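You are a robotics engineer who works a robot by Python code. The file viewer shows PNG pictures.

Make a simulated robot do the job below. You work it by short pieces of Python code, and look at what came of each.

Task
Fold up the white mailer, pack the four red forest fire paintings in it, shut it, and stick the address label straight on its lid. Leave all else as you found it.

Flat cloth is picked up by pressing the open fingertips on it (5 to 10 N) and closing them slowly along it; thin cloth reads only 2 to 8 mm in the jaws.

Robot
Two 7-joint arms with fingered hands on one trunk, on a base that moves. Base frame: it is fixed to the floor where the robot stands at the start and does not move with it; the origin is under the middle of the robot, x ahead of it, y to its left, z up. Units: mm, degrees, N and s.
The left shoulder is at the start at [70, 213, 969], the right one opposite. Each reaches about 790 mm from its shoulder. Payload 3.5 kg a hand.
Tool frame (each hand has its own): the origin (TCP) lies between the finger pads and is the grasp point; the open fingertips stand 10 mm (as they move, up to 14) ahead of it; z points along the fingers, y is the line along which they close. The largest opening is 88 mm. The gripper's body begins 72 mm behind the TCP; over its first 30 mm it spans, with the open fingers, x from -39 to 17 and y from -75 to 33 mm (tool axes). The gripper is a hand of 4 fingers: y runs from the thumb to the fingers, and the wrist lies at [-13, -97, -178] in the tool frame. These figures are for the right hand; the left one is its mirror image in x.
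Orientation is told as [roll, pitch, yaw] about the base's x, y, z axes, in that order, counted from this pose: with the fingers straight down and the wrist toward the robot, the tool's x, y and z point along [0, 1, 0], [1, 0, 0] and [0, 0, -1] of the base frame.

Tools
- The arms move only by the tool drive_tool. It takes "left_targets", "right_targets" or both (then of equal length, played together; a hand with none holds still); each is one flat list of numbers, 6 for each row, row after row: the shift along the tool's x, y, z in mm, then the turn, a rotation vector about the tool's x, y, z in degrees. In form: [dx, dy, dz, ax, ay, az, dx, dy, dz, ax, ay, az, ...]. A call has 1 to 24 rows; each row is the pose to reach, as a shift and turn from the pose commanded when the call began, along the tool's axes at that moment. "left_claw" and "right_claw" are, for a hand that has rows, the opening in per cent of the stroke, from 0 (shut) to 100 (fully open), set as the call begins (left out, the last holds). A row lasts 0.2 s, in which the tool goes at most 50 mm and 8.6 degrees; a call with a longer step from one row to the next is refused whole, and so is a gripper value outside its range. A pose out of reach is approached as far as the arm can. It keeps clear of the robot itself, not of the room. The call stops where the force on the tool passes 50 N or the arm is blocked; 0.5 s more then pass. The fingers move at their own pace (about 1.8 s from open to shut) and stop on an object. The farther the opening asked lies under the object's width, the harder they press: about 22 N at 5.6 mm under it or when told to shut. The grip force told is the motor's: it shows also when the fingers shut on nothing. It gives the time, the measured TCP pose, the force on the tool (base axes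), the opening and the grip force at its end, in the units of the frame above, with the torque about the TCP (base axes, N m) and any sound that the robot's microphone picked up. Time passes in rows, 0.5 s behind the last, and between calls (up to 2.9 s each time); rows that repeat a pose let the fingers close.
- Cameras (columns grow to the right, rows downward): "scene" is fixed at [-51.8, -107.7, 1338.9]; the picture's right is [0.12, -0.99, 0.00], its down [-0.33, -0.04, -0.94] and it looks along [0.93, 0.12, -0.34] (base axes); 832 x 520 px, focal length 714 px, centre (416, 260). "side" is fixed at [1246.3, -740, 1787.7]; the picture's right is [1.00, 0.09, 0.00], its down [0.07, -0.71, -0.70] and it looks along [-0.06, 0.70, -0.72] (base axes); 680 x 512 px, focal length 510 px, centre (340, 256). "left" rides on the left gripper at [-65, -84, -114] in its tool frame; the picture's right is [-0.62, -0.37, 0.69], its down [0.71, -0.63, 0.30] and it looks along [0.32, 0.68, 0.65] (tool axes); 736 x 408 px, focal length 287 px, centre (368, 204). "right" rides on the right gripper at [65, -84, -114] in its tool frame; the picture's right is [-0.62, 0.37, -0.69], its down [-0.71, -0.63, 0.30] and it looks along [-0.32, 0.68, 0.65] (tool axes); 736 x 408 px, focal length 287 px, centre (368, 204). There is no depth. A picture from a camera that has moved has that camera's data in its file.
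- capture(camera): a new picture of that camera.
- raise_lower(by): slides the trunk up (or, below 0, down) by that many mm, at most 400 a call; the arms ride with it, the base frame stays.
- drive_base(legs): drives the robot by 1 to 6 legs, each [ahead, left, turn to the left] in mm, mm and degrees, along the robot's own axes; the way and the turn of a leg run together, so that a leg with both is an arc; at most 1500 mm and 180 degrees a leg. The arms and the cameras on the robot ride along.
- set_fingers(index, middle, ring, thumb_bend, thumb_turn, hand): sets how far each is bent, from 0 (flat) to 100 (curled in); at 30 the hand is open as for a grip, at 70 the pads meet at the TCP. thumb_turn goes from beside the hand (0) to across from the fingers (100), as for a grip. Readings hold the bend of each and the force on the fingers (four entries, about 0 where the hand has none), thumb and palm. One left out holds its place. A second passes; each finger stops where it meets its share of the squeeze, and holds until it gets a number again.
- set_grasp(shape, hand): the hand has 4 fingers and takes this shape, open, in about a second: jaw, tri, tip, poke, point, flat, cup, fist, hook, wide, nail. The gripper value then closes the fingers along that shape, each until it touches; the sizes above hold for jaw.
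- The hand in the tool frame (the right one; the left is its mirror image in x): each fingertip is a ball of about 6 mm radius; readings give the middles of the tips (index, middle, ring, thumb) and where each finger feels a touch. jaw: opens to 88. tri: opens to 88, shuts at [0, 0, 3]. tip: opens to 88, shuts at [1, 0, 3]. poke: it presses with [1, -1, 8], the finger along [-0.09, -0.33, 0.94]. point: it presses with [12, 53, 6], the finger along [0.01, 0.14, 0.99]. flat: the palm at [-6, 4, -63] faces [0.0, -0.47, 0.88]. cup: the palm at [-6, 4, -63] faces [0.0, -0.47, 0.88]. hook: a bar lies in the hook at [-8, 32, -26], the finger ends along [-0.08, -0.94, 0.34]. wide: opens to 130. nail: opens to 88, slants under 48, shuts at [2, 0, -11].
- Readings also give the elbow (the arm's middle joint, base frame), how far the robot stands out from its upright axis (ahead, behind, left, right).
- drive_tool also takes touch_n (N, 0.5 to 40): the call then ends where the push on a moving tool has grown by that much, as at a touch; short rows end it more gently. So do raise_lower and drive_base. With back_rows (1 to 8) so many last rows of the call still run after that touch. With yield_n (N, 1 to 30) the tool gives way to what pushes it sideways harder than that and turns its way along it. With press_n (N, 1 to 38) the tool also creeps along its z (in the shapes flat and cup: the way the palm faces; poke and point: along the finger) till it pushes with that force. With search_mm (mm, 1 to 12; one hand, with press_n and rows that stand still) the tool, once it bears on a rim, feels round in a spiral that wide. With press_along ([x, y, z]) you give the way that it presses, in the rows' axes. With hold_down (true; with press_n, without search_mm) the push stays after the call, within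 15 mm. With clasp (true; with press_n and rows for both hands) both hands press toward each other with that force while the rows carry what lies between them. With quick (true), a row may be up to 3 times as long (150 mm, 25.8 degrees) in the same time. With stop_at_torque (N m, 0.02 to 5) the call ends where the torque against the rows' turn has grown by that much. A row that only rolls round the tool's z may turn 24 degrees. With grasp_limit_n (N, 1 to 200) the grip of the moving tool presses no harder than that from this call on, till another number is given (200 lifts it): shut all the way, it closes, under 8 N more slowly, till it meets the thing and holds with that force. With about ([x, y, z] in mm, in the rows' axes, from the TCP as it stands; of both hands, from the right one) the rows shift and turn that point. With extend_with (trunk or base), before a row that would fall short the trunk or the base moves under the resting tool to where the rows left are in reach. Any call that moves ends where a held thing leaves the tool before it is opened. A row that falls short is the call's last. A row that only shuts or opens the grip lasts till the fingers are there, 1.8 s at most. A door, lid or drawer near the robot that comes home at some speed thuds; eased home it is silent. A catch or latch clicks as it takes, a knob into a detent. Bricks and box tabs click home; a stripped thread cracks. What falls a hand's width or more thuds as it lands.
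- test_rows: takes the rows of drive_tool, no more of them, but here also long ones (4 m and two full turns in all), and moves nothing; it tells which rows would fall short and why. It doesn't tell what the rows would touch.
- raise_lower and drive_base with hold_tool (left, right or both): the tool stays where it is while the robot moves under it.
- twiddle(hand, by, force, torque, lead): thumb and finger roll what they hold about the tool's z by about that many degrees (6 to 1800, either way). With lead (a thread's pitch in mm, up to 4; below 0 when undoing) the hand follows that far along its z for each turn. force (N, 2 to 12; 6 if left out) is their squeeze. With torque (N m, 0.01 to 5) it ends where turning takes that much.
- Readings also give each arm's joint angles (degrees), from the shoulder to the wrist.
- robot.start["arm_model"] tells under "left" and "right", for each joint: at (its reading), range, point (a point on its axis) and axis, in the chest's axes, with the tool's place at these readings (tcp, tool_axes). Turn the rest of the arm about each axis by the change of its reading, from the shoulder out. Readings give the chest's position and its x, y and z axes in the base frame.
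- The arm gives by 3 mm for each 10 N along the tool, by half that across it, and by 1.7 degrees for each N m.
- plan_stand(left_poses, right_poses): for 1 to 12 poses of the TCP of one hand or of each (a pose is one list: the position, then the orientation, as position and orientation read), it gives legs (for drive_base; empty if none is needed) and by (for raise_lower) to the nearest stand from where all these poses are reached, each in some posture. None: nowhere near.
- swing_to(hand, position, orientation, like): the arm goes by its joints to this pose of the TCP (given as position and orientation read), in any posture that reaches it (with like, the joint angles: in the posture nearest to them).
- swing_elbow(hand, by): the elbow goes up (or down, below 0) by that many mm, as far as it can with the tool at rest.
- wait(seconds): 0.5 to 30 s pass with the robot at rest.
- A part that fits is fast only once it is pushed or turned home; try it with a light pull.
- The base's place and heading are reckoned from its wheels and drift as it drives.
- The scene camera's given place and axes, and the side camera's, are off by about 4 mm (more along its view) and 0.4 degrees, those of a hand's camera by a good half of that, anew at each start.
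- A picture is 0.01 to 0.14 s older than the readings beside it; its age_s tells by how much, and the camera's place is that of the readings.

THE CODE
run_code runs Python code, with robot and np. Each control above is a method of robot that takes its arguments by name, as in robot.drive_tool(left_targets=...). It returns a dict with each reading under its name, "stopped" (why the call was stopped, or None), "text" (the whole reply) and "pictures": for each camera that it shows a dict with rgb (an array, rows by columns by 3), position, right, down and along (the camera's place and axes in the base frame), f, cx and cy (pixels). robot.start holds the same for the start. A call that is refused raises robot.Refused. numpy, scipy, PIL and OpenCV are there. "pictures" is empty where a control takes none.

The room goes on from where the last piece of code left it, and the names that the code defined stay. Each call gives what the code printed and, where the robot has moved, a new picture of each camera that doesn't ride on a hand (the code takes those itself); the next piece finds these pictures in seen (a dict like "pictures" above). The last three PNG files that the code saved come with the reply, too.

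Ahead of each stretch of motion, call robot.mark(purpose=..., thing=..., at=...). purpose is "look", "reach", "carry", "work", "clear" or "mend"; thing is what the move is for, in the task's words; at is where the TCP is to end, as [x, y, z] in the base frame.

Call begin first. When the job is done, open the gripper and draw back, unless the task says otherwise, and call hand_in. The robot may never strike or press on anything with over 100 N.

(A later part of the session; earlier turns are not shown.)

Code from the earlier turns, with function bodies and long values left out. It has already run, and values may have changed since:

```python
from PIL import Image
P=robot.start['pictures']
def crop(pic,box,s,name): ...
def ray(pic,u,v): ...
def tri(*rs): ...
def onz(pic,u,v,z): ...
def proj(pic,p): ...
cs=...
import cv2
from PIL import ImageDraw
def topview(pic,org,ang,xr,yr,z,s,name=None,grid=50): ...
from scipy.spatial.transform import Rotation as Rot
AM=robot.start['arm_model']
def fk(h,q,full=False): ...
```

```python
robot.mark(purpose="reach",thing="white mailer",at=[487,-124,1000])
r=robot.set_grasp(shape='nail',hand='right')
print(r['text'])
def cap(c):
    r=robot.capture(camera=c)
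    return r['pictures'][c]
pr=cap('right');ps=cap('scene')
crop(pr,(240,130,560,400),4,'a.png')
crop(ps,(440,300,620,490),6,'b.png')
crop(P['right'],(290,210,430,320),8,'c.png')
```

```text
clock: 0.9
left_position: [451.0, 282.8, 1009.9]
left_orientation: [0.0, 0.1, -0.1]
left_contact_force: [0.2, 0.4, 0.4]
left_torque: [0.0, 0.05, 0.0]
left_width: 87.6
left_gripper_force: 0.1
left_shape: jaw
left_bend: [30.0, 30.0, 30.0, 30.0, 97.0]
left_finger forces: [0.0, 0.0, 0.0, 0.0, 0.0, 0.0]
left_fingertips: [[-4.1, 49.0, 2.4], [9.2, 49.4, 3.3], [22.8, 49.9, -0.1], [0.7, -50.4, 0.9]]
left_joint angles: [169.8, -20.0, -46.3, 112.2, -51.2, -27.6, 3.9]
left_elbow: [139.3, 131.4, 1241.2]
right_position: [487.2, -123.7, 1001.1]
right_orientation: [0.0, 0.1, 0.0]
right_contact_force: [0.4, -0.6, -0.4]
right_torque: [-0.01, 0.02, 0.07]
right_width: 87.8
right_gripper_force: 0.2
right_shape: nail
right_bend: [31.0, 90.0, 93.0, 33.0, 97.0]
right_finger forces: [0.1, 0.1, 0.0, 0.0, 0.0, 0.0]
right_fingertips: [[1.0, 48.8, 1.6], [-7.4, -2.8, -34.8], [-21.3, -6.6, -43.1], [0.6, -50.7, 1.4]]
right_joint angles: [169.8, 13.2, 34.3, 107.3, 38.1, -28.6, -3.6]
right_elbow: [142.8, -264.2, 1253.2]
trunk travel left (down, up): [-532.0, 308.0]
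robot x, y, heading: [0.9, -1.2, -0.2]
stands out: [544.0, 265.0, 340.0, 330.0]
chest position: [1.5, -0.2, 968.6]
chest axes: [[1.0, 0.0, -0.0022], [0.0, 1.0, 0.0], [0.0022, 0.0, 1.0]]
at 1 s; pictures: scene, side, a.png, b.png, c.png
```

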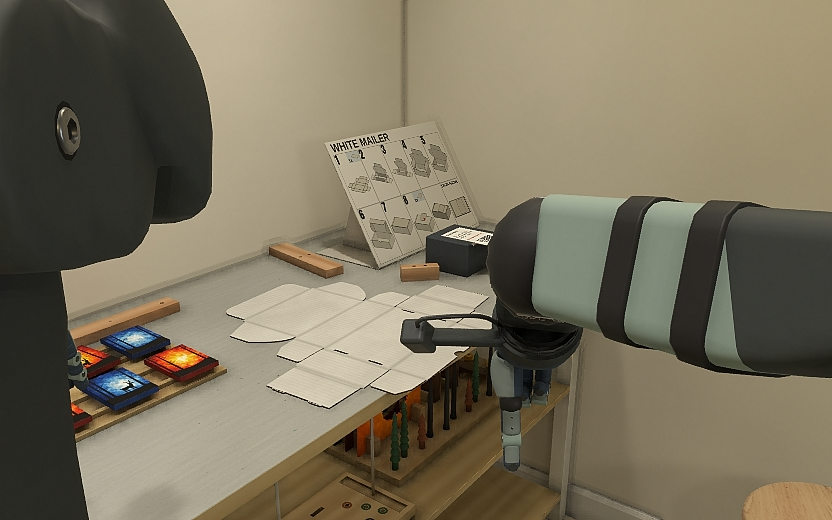

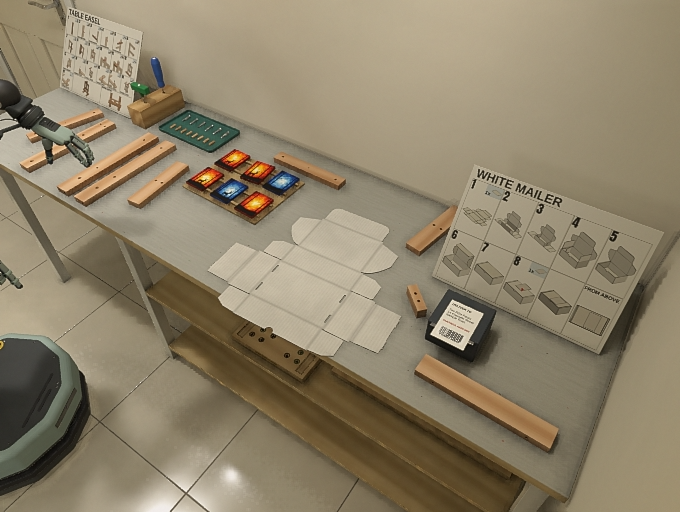

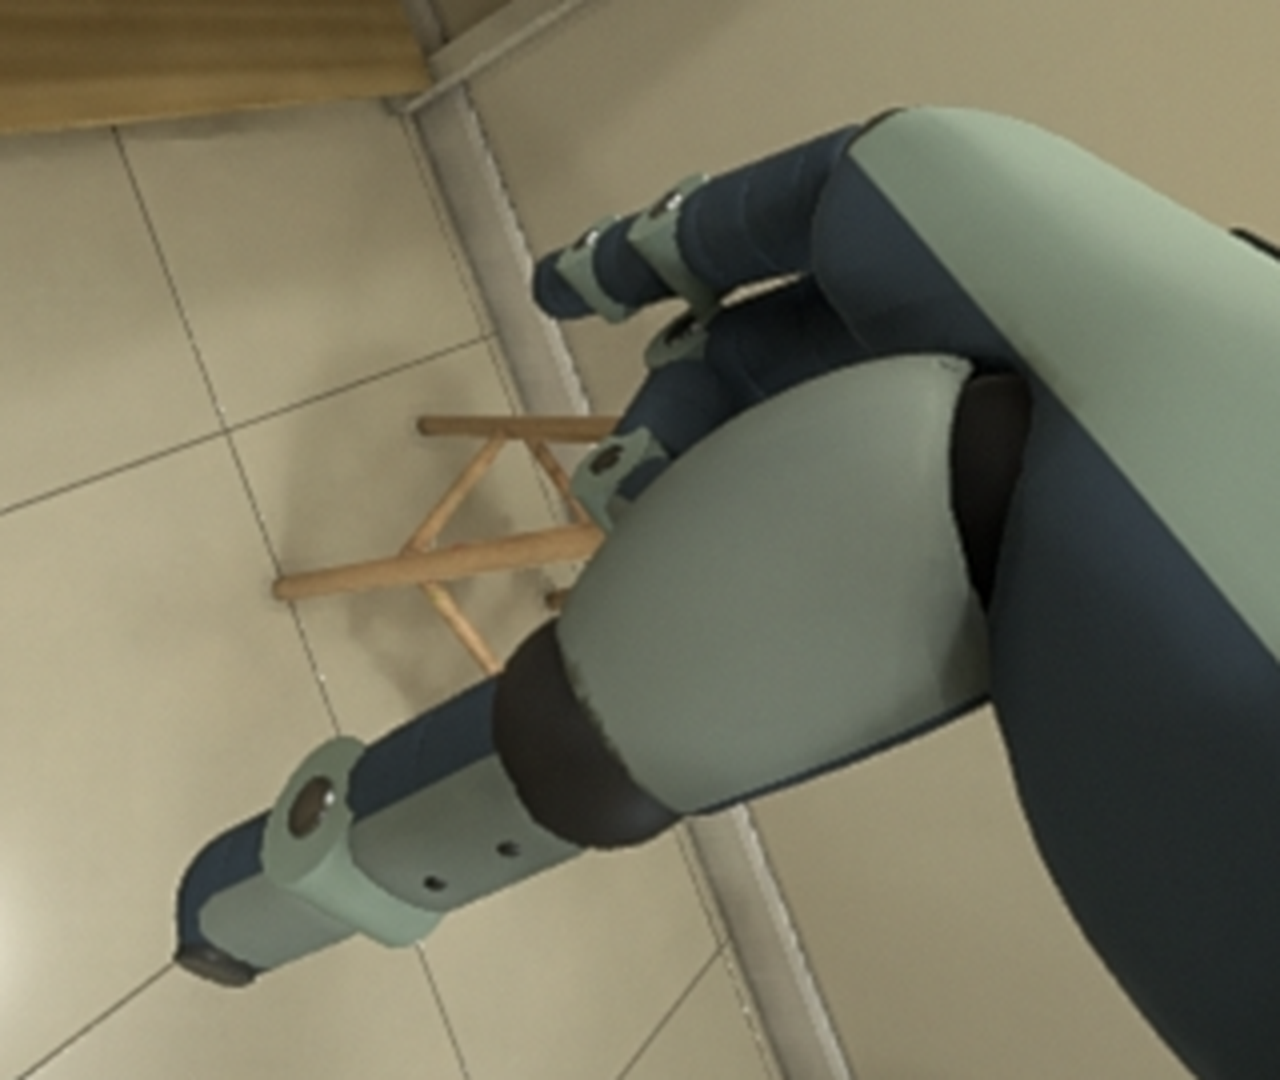

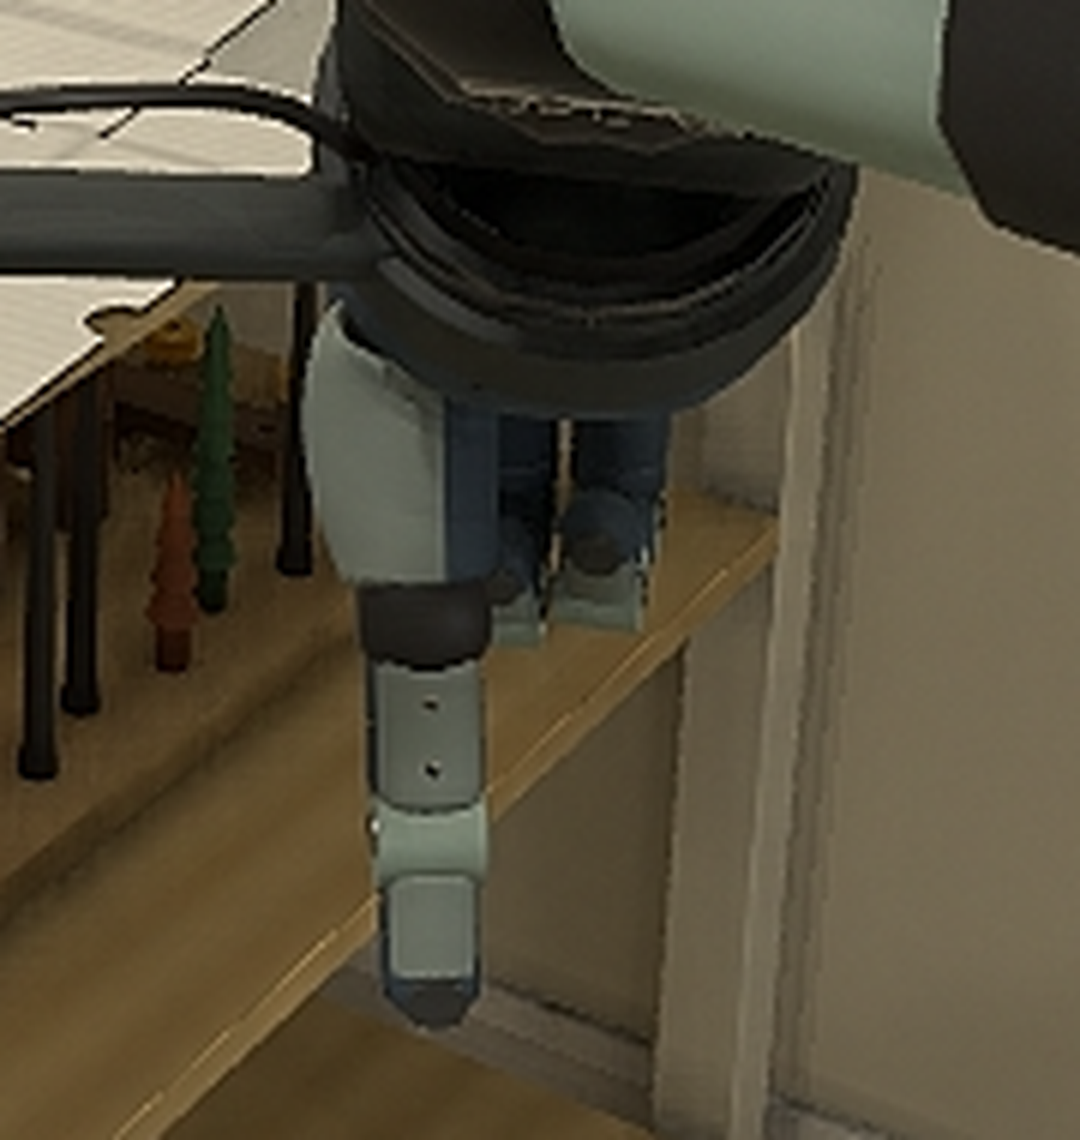

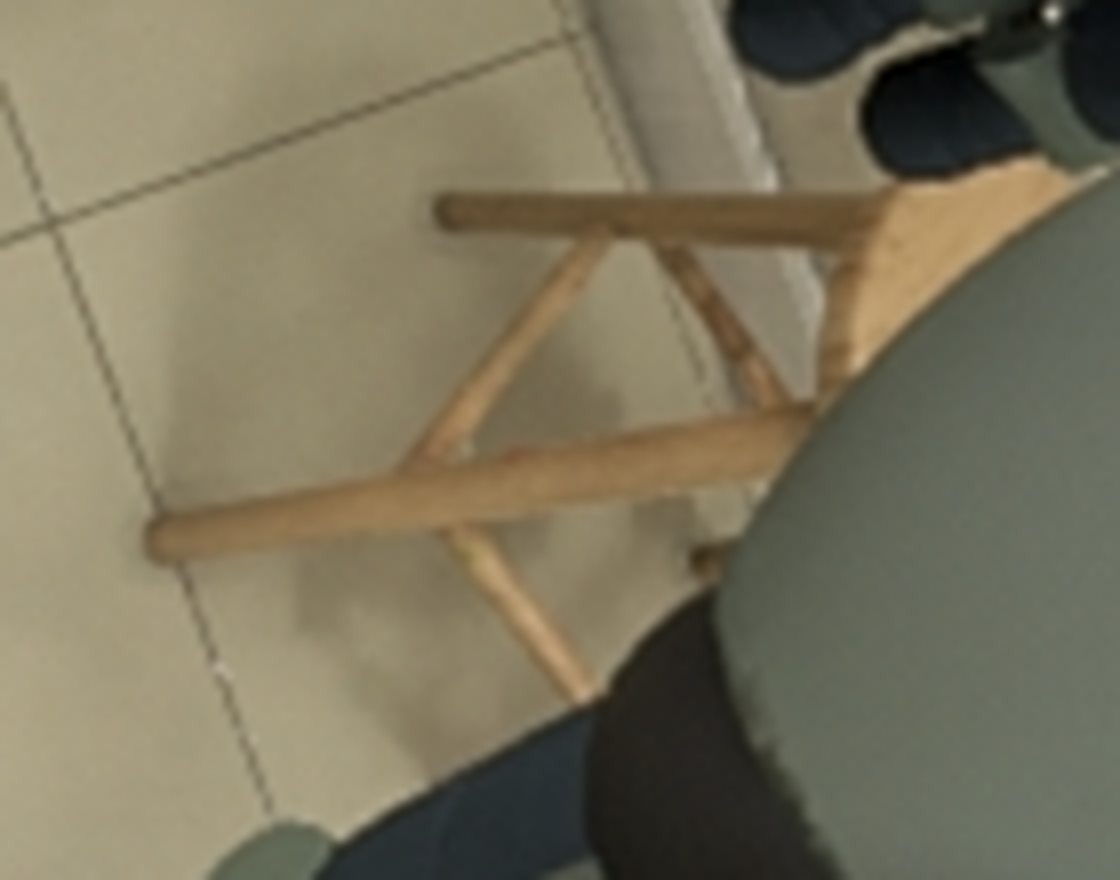

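```python
R0=np.array([[0,1,0],[1,0,0],[0,0,-1.]]).T
def ori2R(o): return Rot.from_euler('xyz',o,degrees=True).as_matrix()@R0
def R2ori(R): return Rot.from_matrix(R@R0.T).as_euler('xyz',degrees=True)
def toolray(pic,r,h,u,v):
    o,d=ray(pic,u,v);R=ori2R(r[h+'_orientation']);p=np.array(r[h+'_position'])
    return R.T@(o-p),R.T@d
def onx(pic,r,h,u,v,x):
    o,d=toolray(pic,r,h,u,v);return o+d*(x-o[0])/d[0]
for nm,(a,b),x in [('nail front',(178,952),.6),('nail back',(254,978),.6),('nail c',(215,965),.6),('th dip',(310,805),7),('th mcp',(590,740),.6),('idx dip',(585,238),8),('idx pip',(663,203),8),('idx mcp',(860,200),2)]:
    print(nm,onx(pr,r,'right',240+a/4,130+b/4,x))
Rr=ori2R(r['right_orientation'])
print([ (proj(pr,np.array(r['right_position'])+Rr@np.array(t))-[240,130])*4 for t in r['right_fingertips']])
print([ (proj(ps,np.array(r['right_position'])+Rr@np.array(t))-[440,300])*6 for t in r['right_fingertips']])
crop(pr,(275,335,335,385),18,'a.png')
for a,b in((280,590),(420,425),(548,600)): print(onz(pr,240+a/4,130+b/4,0))
```

```text
nail front [  0.6 -61.8   1.8]
nail back [  0.6 -63.  -13.2]
nail c [  0.6 -62.5  -5.9]
th dip [  7.  -50.4 -18.8]
th mcp [  0.6 -41.  -44.5]
idx dip [  8.   38.1 -15.1]
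idx pip [  8.   37.8 -29.9]
idx mcp [  2.   28.3 -58.6]
[array([557.5, 264.3]), array([675.8, 488.8]), array([795.7, 581. ]), array([239.6, 844.8])]
[array([425.9, 561.1]), array([498. , 523.3]), array([603. , 490.4]), array([429. , 940.5])]
[ 970.4 -548.8    0. ]
[1271.7 -592.7    0. ]
[1223.  -893.9    0. ]
at 1 s; pictures: a.png
```

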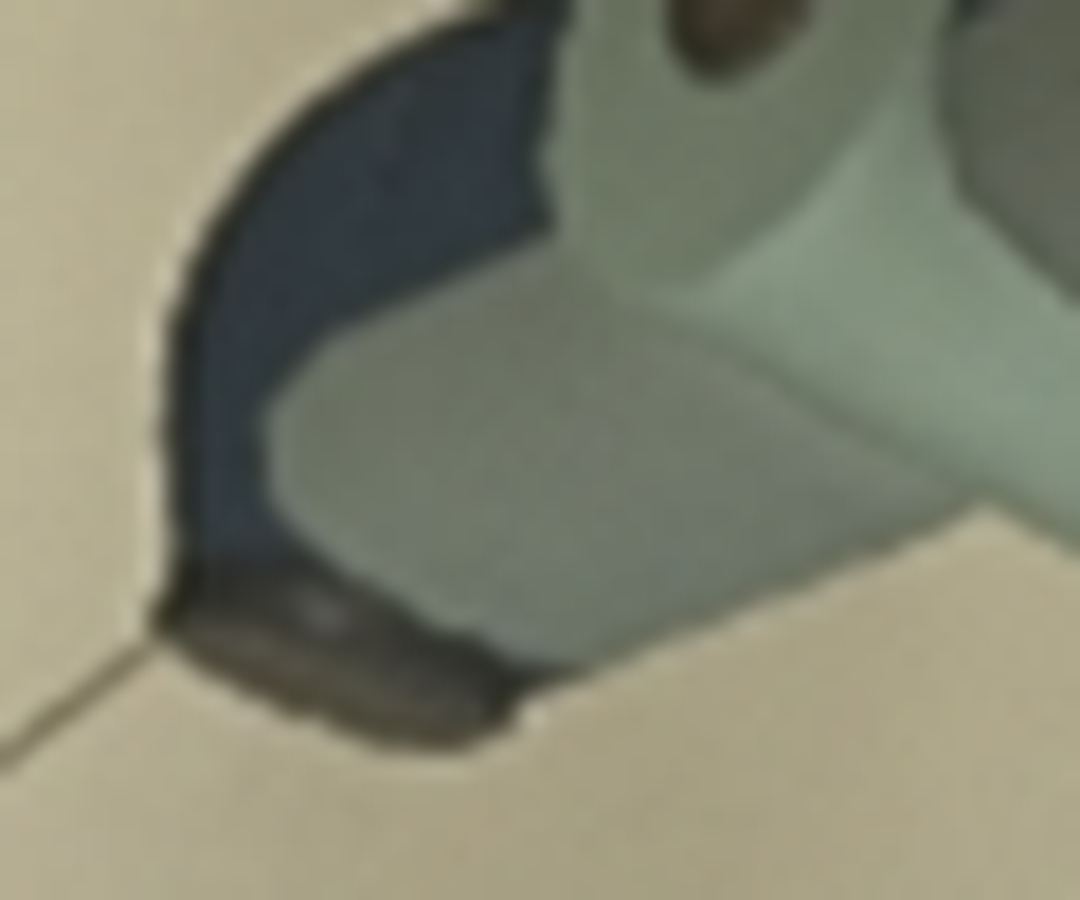

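```python
S={'r':r}
def pose(h,r=None):
    r=r or S['r'];return np.array(r[h+'_position'],float),ori2R(r[h+'_orientation'])
def rows_from(p0,Rc,poses):
    out=[]
    for p,R in poses:
        out+=list(Rc.T@(np.array(p)-p0))+list(np.degrees(Rot.from_matrix(Rc.T@R).as_rotvec()))
    return [float(x) for x in out]
def vtest(h,plist,D,off,zc,verbose=True):
    # box-frame poses tested as if the robot stood at (-off,-D), chest height zc
    p0,Rc=pose(h);dz=S['r']['chest position'][2]-zc
    ps=[(np.array([D+v,-(u+off),z+dz]),ori2R(o)) for (u,v,z,o) in plist]
    t=robot.test_rows(**{h+'_targets':rows_from(p0,Rc,ps)})
    return t
t=vtest('right',[(60,-120,900,(0,-20,20)),(30,-90,820,(0,-50,45)),(30,-10,880,(0,-50,45)),(150,100,900,(0,0,45)),(150,110,805,(0,0,60)),(100,0,830,(0,0,90)),(230,-40,830,(0,-45,0))],430,95,1150)
print(t)
```

```text
{'stopped': None, 'text': 'right hand would fall short: row 1, 2, 3, 4 (row 1: joint 4 at its end (1 is at the shoulder); short by 192.0 mm and 16.0 degrees; another posture of the arm reaches the last pose; with extend_with the robot looks for a place from which the rows are in reach)\nright fingertips at the last pose, as now bent (base frame): [[426.0, -324.0, 682.0], [362.0, -332.0, 672.0], [355.0, -346.0, 675.0], [355.0, -325.0, 613.0]]', 'right hand would fall short': 'row 1, 2, 3, 4 (row 1: joint 4 at its end (1 is at the shoulder); short by 192.0 mm and 16.0 degrees; another posture of the arm reaches the last pose; with extend_with the robot looks for a place from which the rows are in reach)', 'right fingertips at the last pose, as now bent (base frame)': [[426.0, -324.0, 682.0], [362.0, -332.0, 672.0], [355.0, -346.0, 675.0], [355.0, -325.0, 613.0]], 'pictures': {}}
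at 1 s; pictures: scene, side
```

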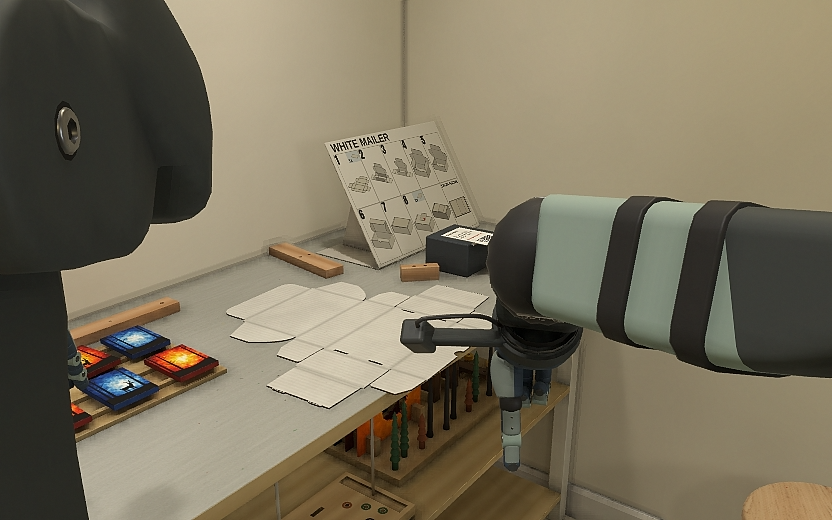

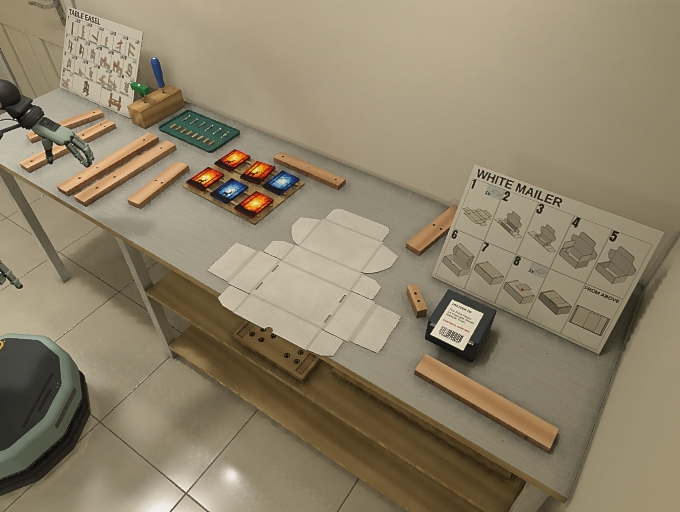

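```python
from scipy.optimize import least_squares
LIM={h:np.array(AM[h]['range']) for h in AM}
_AX={h:np.array([np.array(a)/np.linalg.norm(a) for a in AM[h]['axis']]) for h in AM}
_PT={h:np.array(AM[h]['point']) for h in AM}
def rod(a,t):
    K=np.array([[0,-a[2],a[1]],[a[2],0,-a[0]],[-a[1],a[0],0]]);return np.eye(3)+np.sin(t)*K+(1-np.cos(t))*K@K
def fk(h,q,full=False):
    m=AM[h];R=np.eye(3);t=np.zeros(3);pts=[];axs=[]
    for i in range(7):
        a=_AX[h][i];p=_PT[h][i]
        pts.append(R@p+t);axs.append(R@a)
        Ri=rod(a,np.radians(q[i]-m['at'][i]))
        t=t+R@(p-Ri@p);R=R@Ri
    T=R@np.array(m['tcp'])+t;Rt=R@np.array(m['tool_axes']).T
    return (T,Rt,np.array(pts),np.array(axs)) if full else (T,Rt)
def ik(h,p,R,q0,it=60,center=0.3):
    q=np.array(q0,float);lo,hi=LIM[h].T;mid=(lo+hi)/2;half=(hi-lo)/2
    for k in range(it):
        T,Rt,pts,axs=fk(h,q,True)
        e=np.r_[p-T,200*Rot.from_matrix(R@Rt.T).as_rotvec()]
        J=np.vstack([np.cross(axs,T-pts).T,200*axs.T])
        n=np.linalg.norm(e); e2=e*min(1,80/max(n,1e-9))
        Jp=J.T@np.linalg.inv(J@J.T+100*np.eye(6))
        g=-((q-mid)/half)**5*center*(k<it-8)
        nv=np.linalg.svd(J)[2][-1]
        dq=Jp@e2+nv*(nv@g)
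        q=np.clip(q+np.degrees(dq),lo,hi)
    T,Rt=fk(h,q);err=np.linalg.norm(np.r_[p-T,200*Rot.from_matrix(R@Rt.T).as_rotvec()])
    return q,err,np.min(np.minimum(q-lo,hi-q))
def feas(h,u,v,z,o,D,off,zc):
    q0=[90,30,0,90,0,0,0]
    return ik(h,np.array([D+v,-(u+off),z-zc]),ori2R(o),q0)
tests=[('R front0','right',30,-90,820,(0,-50,40)),('R front1','right',30,-10,880,(0,-50,40)),('R hold','right',40,-10,800,(0,0,45)),('R ear','right',150,110,805,(0,0,60)),('R roll','right',100,0,830,(0,0,90)),('R roll-','right',100,0,830,(0,0,-90)),('R sidefront','right',230,-40,830,(0,-45,0)),('R sideout','right',230,0,830,(0,-45,90)),('R palmup','right',230,0,830,(0,50,-90)),('R tuck','right',70,260,830,(0,-45,45)),('R wing','right',130,90,950,(0,-45,60)),('R label','right',380,55,870,(0,-60,0)),('R tucktop','right',0,80,1050,(0,-40,30)),
('L hold','left',-40,-10,800,(0,0,-45)),('L ear','left',-150,110,805,(0,0,-60)),('L roll','left',-100,0,830,(0,0,-90)),('L sidefront','left',-230,-40,830,(0,-45,0)),('L sideout','left',-230,0,830,(0,-45,-90)),('L palmup','left',-230,0,830,(0,50,90)),('L pnear','left',-310,220,820,(0,0,-90)),('L pfar','left',-510,360,820,(0,0,-90))]
for D,off,zc in[(430,95,1150),(430,95,1270),(480,125,1150),(480,125,1270)]:
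    print(D,off,zc)
    for nm,h,u,v,z,o in tests:
        q,e,m=feas(h,u,v,z,o,D,off,zc);print('  ',nm,'err %.0f margin %.0f'%(e,m),np.round(q).astype(int))
```

```text
430 95 1150
   R front0 err 0 margin 21 [  34   65   65  123  -58   -7 -144]
   R front1 err 0 margin 19 [  66   65   49  125  -54    5 -130]
   R hold err 0 margin 23 [117  23  11 121 -14  22 -67]
   R ear err 0 margin 47 [109  24  -2  80 -33 -20 -70]
   R roll err 0 margin 41 [120  18  -7 102 -36 -25 -96]
   R roll- err 0 margin 16 [115  -7  30 103  63 -19  92]
   R sidefront err 39 margin 0 [ 88   5 -21 126  12 115  30]
   R sideout err 0 margin 21 [  54   59   82   50  -29  -94 -103]
   R palmup err 0 margin 42 [128  46   7 101  24 -25  48]
   R tuck err 0 margin 31 [ 64  26  66  33 -38 -29 -79]
   R wing err 0 margin 41 [109  62  25  94 -43 -31 -88]
   R label err 0 margin 12 [ 30  77  85  85 -72   4 -97]
   R tucktop err 0 margin 11 [130  51  36 133 -10  39 -74]
   L hold err 0 margin 34 [ 95  11  57 108  31  31 -49]
   L ear err 0 margin 36 [106  13  27  86  -4  -7 -67]
   L roll err 0 margin 36 [112  13  32 102  -3 -13 -88]
   L sidefront err 40 margin 0 [ 87  10  23 131  14 115 -12]
   L sideout err 0 margin 38 [ 80  47  40  81 -46 -52 -99]
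   L palmup err 0 margin 32 [115  33  36 112  33 -10  73]
   L pnear err 52 margin 0 [  75    8   40    2    0  -85 -107]
   L pfar err 244 margin 0 [  74   21   44    2    4  -94 -119]
430 95 1270
   R front0 err 0 margin 23 [  18   49   77   91  -61  -17 -133]
   R front1 err 0 margin 27 [  39   53   66   99  -57   -6 -127]
   R hold err 0 margin 42 [ 92  19  12 102 -23  24 -72]
   R ear err 0 margin 45 [ 84  22   4  57 -37 -19 -68]
   R roll err 0 margin 41 [ 97  18  -3  85 -39 -20 -97]
   R roll- err 0 margin 15 [ 92  -8  26  84  64 -10  90]
   R sidefront err 0 margin 0 [ 68   5 -18 100   2 115  20]
   R sideout err 51 margin 27 [  47   54   82   48    1  -88 -139]
   R palmup err 0 margin 58 [100  43  16  86  14 -20  47]
   R tuck err 204 margin 0 [  56    0  111    2    0  -68 -130]
   R wing err 0 margin 36 [ 72  56  50  75 -48 -36 -92]
   R label err 2 margin 0 [ 44  38 -12  28 -84  79 -46]
   R tucktop err 0 margin 20 [ 104   43   28  124  -47   39 -101]
   L hold err 0 margin 32 [ 75   9  52  90  15  33 -69]
   L ear err 0 margin 31 [ 85   8  26  66 -11  -7 -71]
   L roll err 0 margin 31 [ 92   8  28  86  -9 -11 -94]
   L sidefront err 6 margin 0 [ 69   2  17 104  14 115  -4]
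   L sideout err 0 margin 37 [ 48  34  66  45 -47 -69 -99]
   L palmup err 0 margin 47 [95 27 34 97 24 -4 67]
   L pnear err 352 margin 0 [  49    0   45    2   -5 -101 -108]
   L pfar err 377 margin 5 [  68   15   54    7    3 -101 -122]
480 125 1150
   R front0 err 0 margin 27 [  47   66   59  116  -57   -7 -131]
   R front1 err 0 margin 29 [  77   63   43  115  -52    2 -117]
   R hold err 0 margin 34 [116  22   7 110 -17  11 -65]
   R ear err 0 margin 49 [ 99  26   4  57 -35 -33 -63]
   R roll err 0 margin 44 [115  21  -6  86 -39 -35 -90]
   R roll- err 0 margin 18 [113  -5  23  91  61 -21  81]
   R sidefront err 0 margin 15 [  36   77   73  114  -69   19 -122]
   R sideout err 12 margin 9 [  60   46   81   25    0 -106 -126]
   R palmup err 0 margin 50 [120  42  10  84  23 -36  46]
   R tuck err 21 margin 19 [  62   21  102   21   -2  -43 -114]
   R wing err 0 margin 40 [ 96  58  41  75 -44 -40 -79]
   R label err 0 margin 17 [ 43  71  76  68 -67   3 -86]
   R tucktop err 0 margin 22 [134  45  25 122 -18  28 -70]
   L hold err 0 margin 29 [ 92   6  61  93  32  23 -54]
   L ear err 0 margin 30 [ 99   7  32  67  -1 -17 -66]
   L roll err 0 margin 30 [107   7  35  86  -1 -22 -86]
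   L sidefront err 0 margin 3 [ 88  12  31 123  18 112 -16]
   L sideout err 0 margin 38 [ 74  39  49  67 -46 -55 -92]
   L palmup err 0 margin 45 [111  25  40  99  34 -17  74]
   L pnear err 252 margin 0 [  66    1   39    2    0 -101 -104]
   L pfar err 327 margin 40 [  91   37   49   48    3  -75 -112]
480 125 1270
   R front0 err 0 margin 25 [  24   50   76   84  -59  -18 -124]
   R front1 err 0 margin 28 [  46   52   64   89  -56   -9 -116]
   R hold err 0 margin 42 [ 93  19   9  91 -24  14 -68]
   R ear err 0 margin 26 [ 69  25  37  28 -15 -44 -85]
   R roll err 0 margin 43 [ 91  21   0  67 -41 -32 -90]
   R roll- err 0 margin 16 [ 91  -7  22  72  61 -14  79]
   R sidefront err 0 margin 9 [ 68   3 -29  92 -16 106  14]
   R sideout err 169 margin 10 [  46   30   85   22    0 -105 -135]
   R palmup err 0 margin 63 [ 94  40  19  68  13 -33  47]
   R tuck err 164 margin 38 [  48   33  109   54    1  -36 -126]
   R wing err 0 margin 37 [ 62  49  66  52 -47 -49 -83]
   R label err 0 margin 26 [ 51  35 -19  28 -48  80  -9]
   R tucktop err 0 margin 31 [110  39  21 113 -44  32 -86]
   L hold err 0 margin 26 [ 73   3  58  74  19  24 -72]
   L ear err 0 margin 23 [ 77   0  28  41  -8 -21 -66]
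   L roll err 0 margin 25 [ 88   2  31  69  -6 -21 -91]
   L sidefront err 0 margin 8 [ 71   1  22  97  17 107  -5]
   L sideout err 0 margin 27 [  48   23   78   29  -26  -78 -110]
   L palmup err 0 margin 44 [ 91  21  40  83  28 -12  67]
   L pnear err 162 margin 44 [  83   21   43   47    0  -55 -109]
   L pfar err 455 margin 57 [  94   49   45   82   -2  -55 -115]
at 1 s; pictures: none, as the robot has not moved
```

```python
a=topview(P['right'],(0,0),0,(-200,1500),(-1000,500),0,0.45,None,200)
b=topview(P['side'],(0,0),0,(-200,1500),(-1000,500),0,0.45,None,200)
im=Image.new('RGB',(a.width*2,a.height));im.paste(a,(0,0));im.paste(b,(a.width,0))
d=ImageDraw.Draw(im)
for ox in (0,a.width):
    for (x,y) in[(0,0),(389,-138),(779,-278)]:
        cx,cy=(x+200)*.45+ox,(500-y)*.45;d.ellipse([cx-270*.45,cy-270*.45,cx+270*.45,cy+270*.45],outline=(255,0,0))
im.save('a.png')
```

```text
at 1 s; pictures: a.png
```

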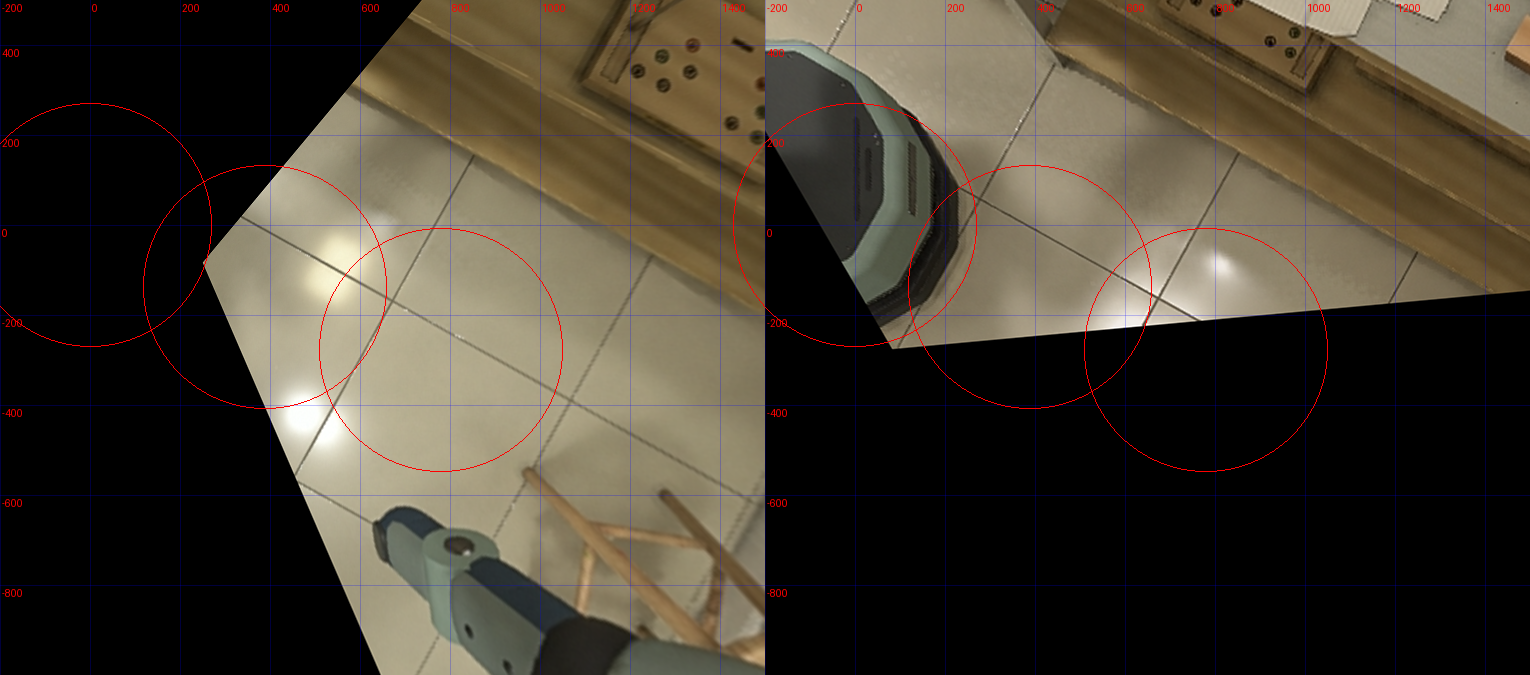

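```python
robot.mark(purpose="reach",thing="white mailer",at=[1090,40,1000])
r=robot.drive_base(legs=[[339,-245,32.5]]);S['r']=r
print(r['text'])
for k,v in r['pictures'].items(): print(k,v['position'],v['along'])
```

```text
clock: 3.9
left_position: [627.8, 341.0, 1009.1]
left_orientation: [-0.1, 0.1, 31.1]
left_contact_force: [0.2, -0.9, 0.5]
left_torque: [-0.01, -0.01, -0.03]
left_width: 87.6
left_gripper_force: 0.0
left_shape: jaw
left_bend: [30.0, 30.0, 30.0, 30.0, 97.0]
left_finger forces: [0.0, 0.0, 0.1, 0.0, 0.0, 0.0]
left_fingertips: [[-4.1, 49.0, 2.4], [9.2, 49.4, 3.3], [22.8, 49.9, -0.1], [0.7, -50.4, 0.9]]
left_joint angles: [169.8, -20.0, -46.3, 112.2, -51.2, -27.6, 3.9]
left_elbow: [437.2, 50.0, 1245.6]
right_position: [867.9, 10.1, 1000.4]
right_orientation: [0.0, 0.2, 31.1]
right_contact_force: [0.0, -0.4, -1.0]
right_torque: [-0.02, 0.03, 0.02]
right_width: 87.8
right_gripper_force: 0.1
right_shape: nail
right_bend: [31.0, 93.0, 95.0, 30.0, 97.0]
right_finger forces: [0.0, 0.1, 0.0, 0.0, 0.0, 0.0]
right_fingertips: [[-0.2, 48.7, 1.5], [-7.0, -3.2, -39.2], [-21.3, -5.9, -46.2], [0.6, -50.7, 1.4]]
right_joint angles: [169.8, 13.1, 34.3, 107.3, 38.1, -28.5, -3.5]
right_elbow: [646.3, -286.6, 1253.1]
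trunk travel left (down, up): [-532.0, 308.0]
robot x, y, heading: [382.9, -134.2, 31.2]
stands out: [545.0, 265.0, 340.0, 331.0]
chest position: [389.2, -133.5, 968.6]
chest axes: [[0.8559, 0.5172, -0.0029], [-0.5172, 0.8559, 0.0002], [0.0026, 0.0013, 1.0]]
at 4 s; pictures: scene, side
```

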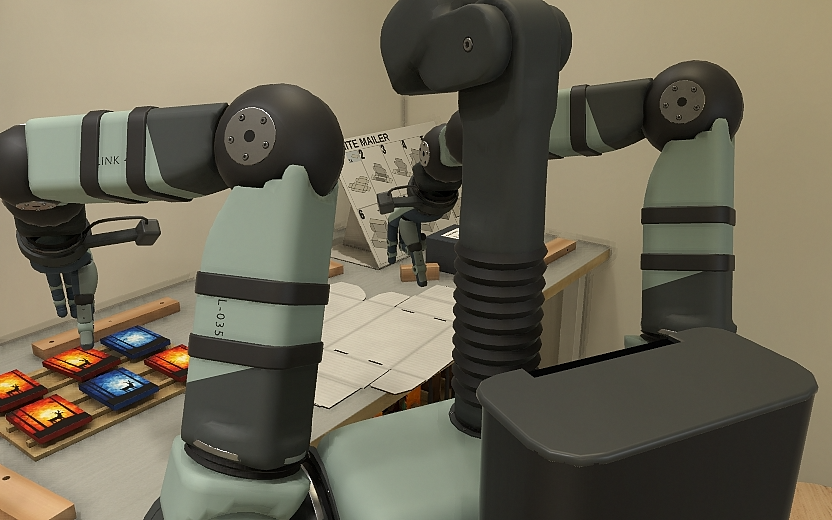

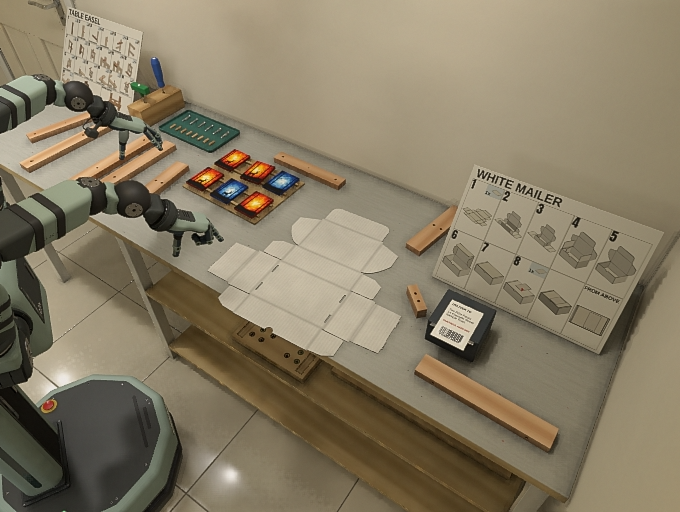

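```python
H={}
H['mid']=dict(r=r,left=cap('left'),right=cap('right'),scene=cap('scene'),side=cap('side'))
crop(H['mid']['left'],(0,0,736,408),2,'a.png');crop(H['mid']['right'],(0,0,736,408),2,'b.png')
def leg_to(x,y,hd,r=None):
    r=r or S['r'];x0,y0,h0=r['robot x, y, heading'];th=np.radians(hd-h0)
    a=-np.radians(h0)-th/2;k=1 if abs(th)<1e-6 else (th/2)/np.sin(th/2)
    d=np.array([x-x0,y-y0]);return [float(k*(np.cos(a)*d[0]-np.sin(a)*d[1])),float(k*(np.sin(a)*d[0]+np.cos(a)*d[1])),float(hd-h0)]
lg=leg_to(779,-274,65.3);print(lg)
r=robot.drive_base(legs=[lg]);S['r']=r
print(r['text'])
```

```text
[161.83484849792686, -394.398732815188, 34.099999999999994]
clock: 6.9
left_position: [723.5, 258.7, 1009.6]
left_orientation: [0.0, 0.1, 63.9]
left_contact_force: [-0.4, -0.3, -0.3]
left_torque: [-0.02, -0.01, -0.03]
left_width: 87.6
left_gripper_force: 0.1
left_shape: jaw
left_bend: [30.0, 30.0, 30.0, 30.0, 97.0]
left_finger forces: [0.1, 0.0, 0.1, 0.1, 0.0, 0.0]
left_fingertips: [[-4.1, 49.0, 2.4], [9.2, 49.4, 3.3], [22.8, 49.9, -0.1], [0.7, -50.4, 0.9]]
left_joint angles: [169.8, -20.0, -46.3, 112.2, -51.2, -27.6, 3.9]
left_elbow: [721.8, -84.5, 1243.7]
right_position: [1104.3, 112.5, 1000.7]
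right_orientation: [0.0, 0.1, 63.9]
right_contact_force: [-0.5, 0.7, 0.0]
right_torque: [0.02, 0.01, 0.05]
right_width: 87.8
right_gripper_force: 0.1
right_shape: nail
right_bend: [31.0, 93.0, 95.0, 30.0, 97.0]
right_finger forces: [0.0, 0.0, 0.0, 0.1, 0.1, 0.0]
right_fingertips: [[-0.2, 48.7, 1.5], [-7.0, -3.2, -39.2], [-21.3, -5.9, -46.2], [0.6, -50.7, 1.4]]
right_joint angles: [169.8, 13.2, 34.3, 107.3, 38.1, -28.5, -3.5]
right_elbow: [1082.7, -258.8, 1249.7]
trunk travel left (down, up): [-532.0, 308.0]
robot x, y, heading: [775.1, -269.0, 64.0]
stands out: [544.0, 265.0, 339.0, 331.0]
chest position: [780.4, -270.1, 967.7]
chest axes: [[0.4399, 0.898, -0.0025], [-0.898, 0.4399, 0.0004], [0.0015, 0.0021, 1.0]]
at 7 s; pictures: scene, side, a.png, b.png
```

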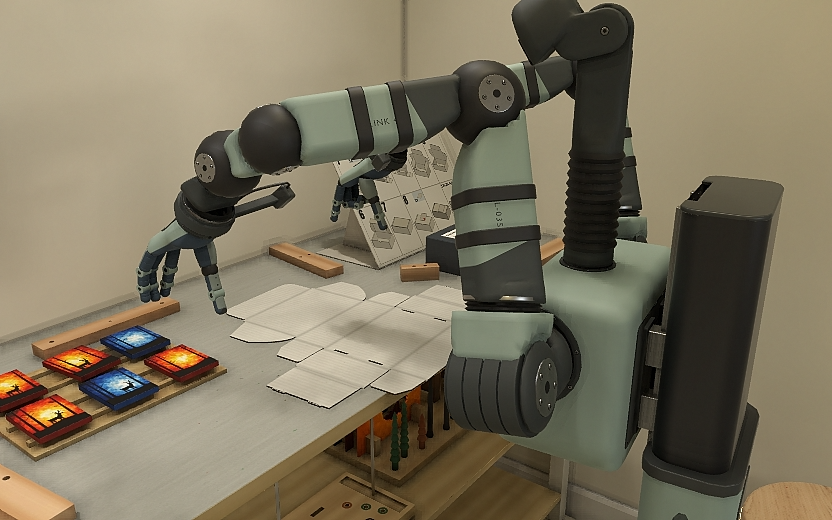

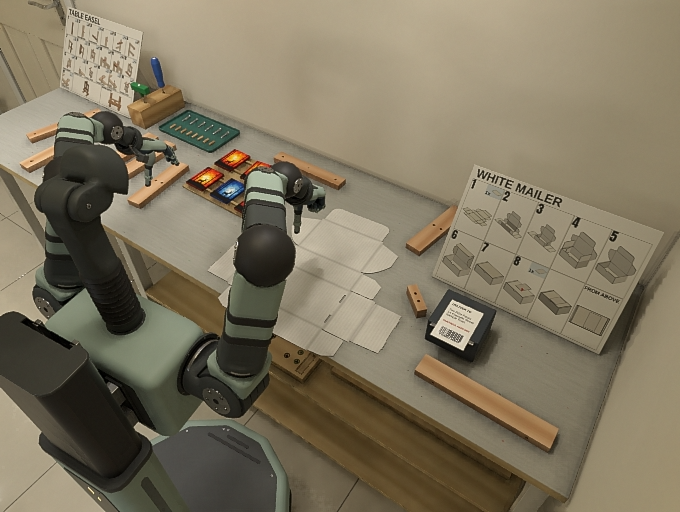

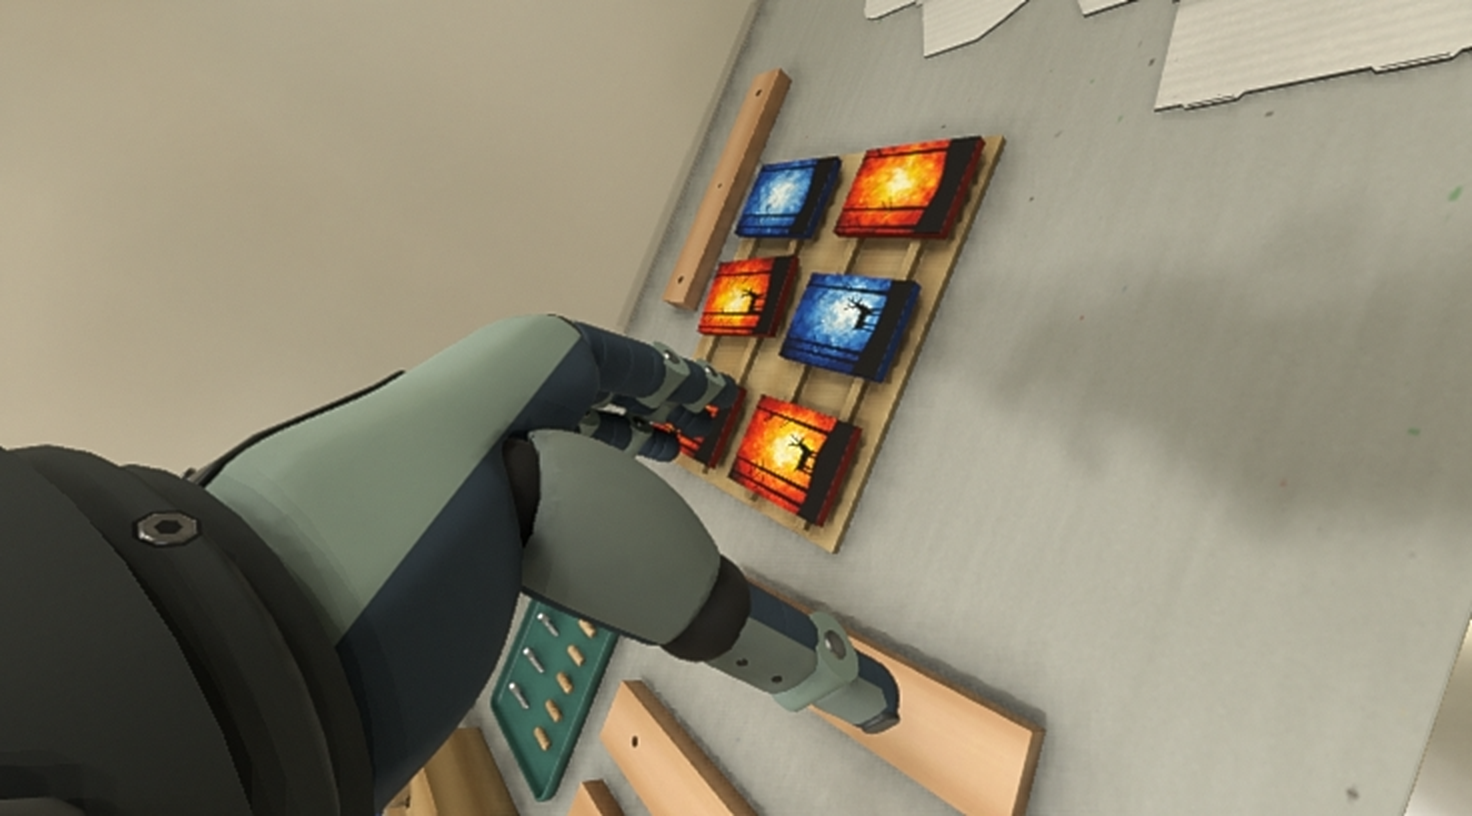

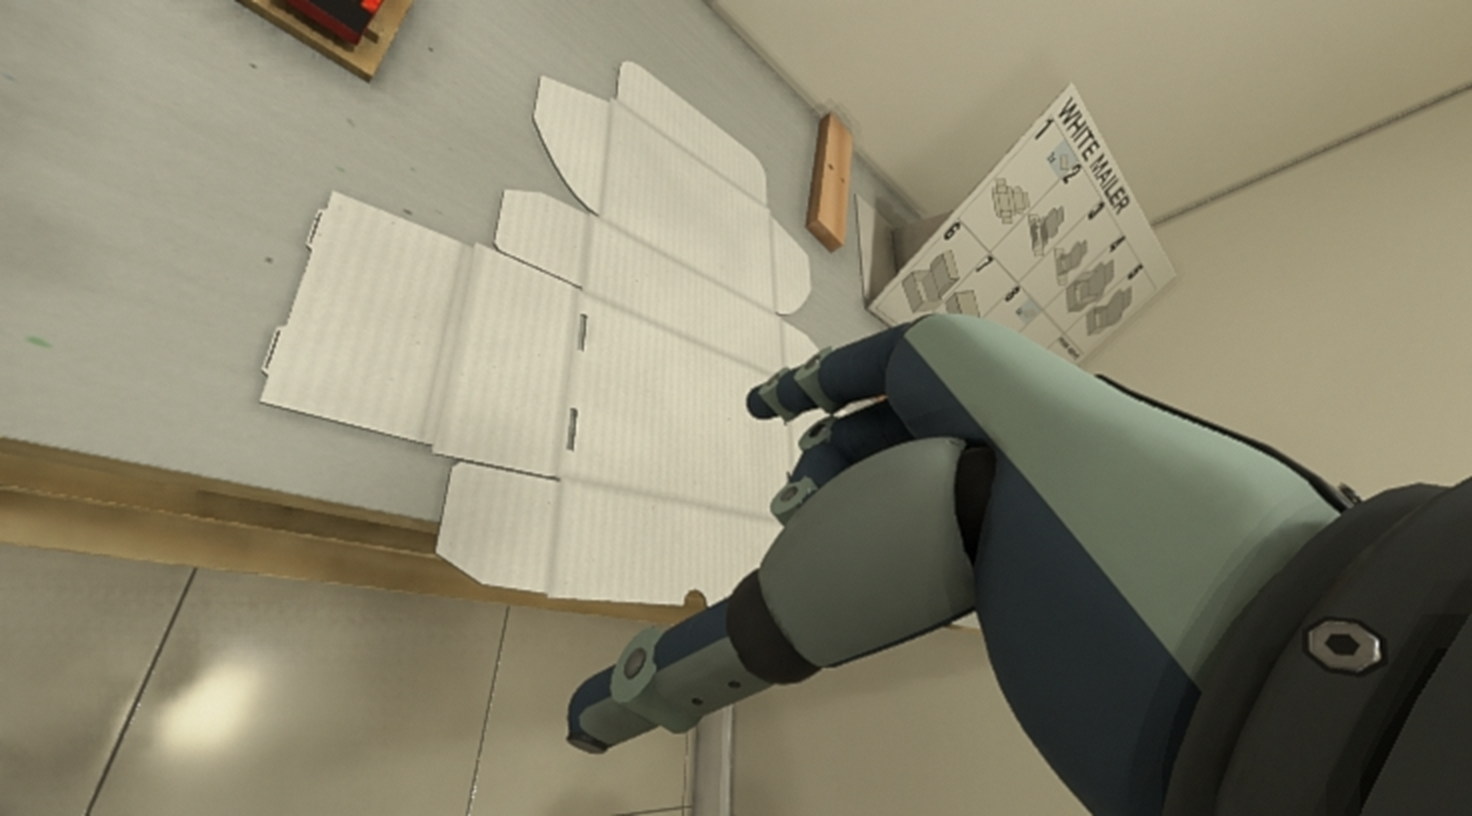

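```python
def snap(name):
    H[name]=dict(r=S['r'],left=cap('left'),right=cap('right'),scene=cap('scene'),side=cap('side'));return H[name]
snap('s1')
r=robot.raise_lower(by=180);S['r']=r
snap('s2')
for k in('left_position','right_position','chest position','robot x, y, heading'):print(k,r[k])
crop(H['s1']['right'],(0,0,736,408),2,'a.png');crop(H['s2']['right'],(0,0,736,408),2,'b.png');crop(H['s2']['left'],(0,0,736,408),2,'c.png')
```

```text
left_position [723.4, 259.1, 1187.9]
right_position [1104.9, 112.6, 1179.7]
chest position [780.9, -269.6, 1148.2]
robot x, y, heading [775.2, -269.0, 64.0]
at 10 s; pictures: scene, side, a.png, b.png, c.png
```

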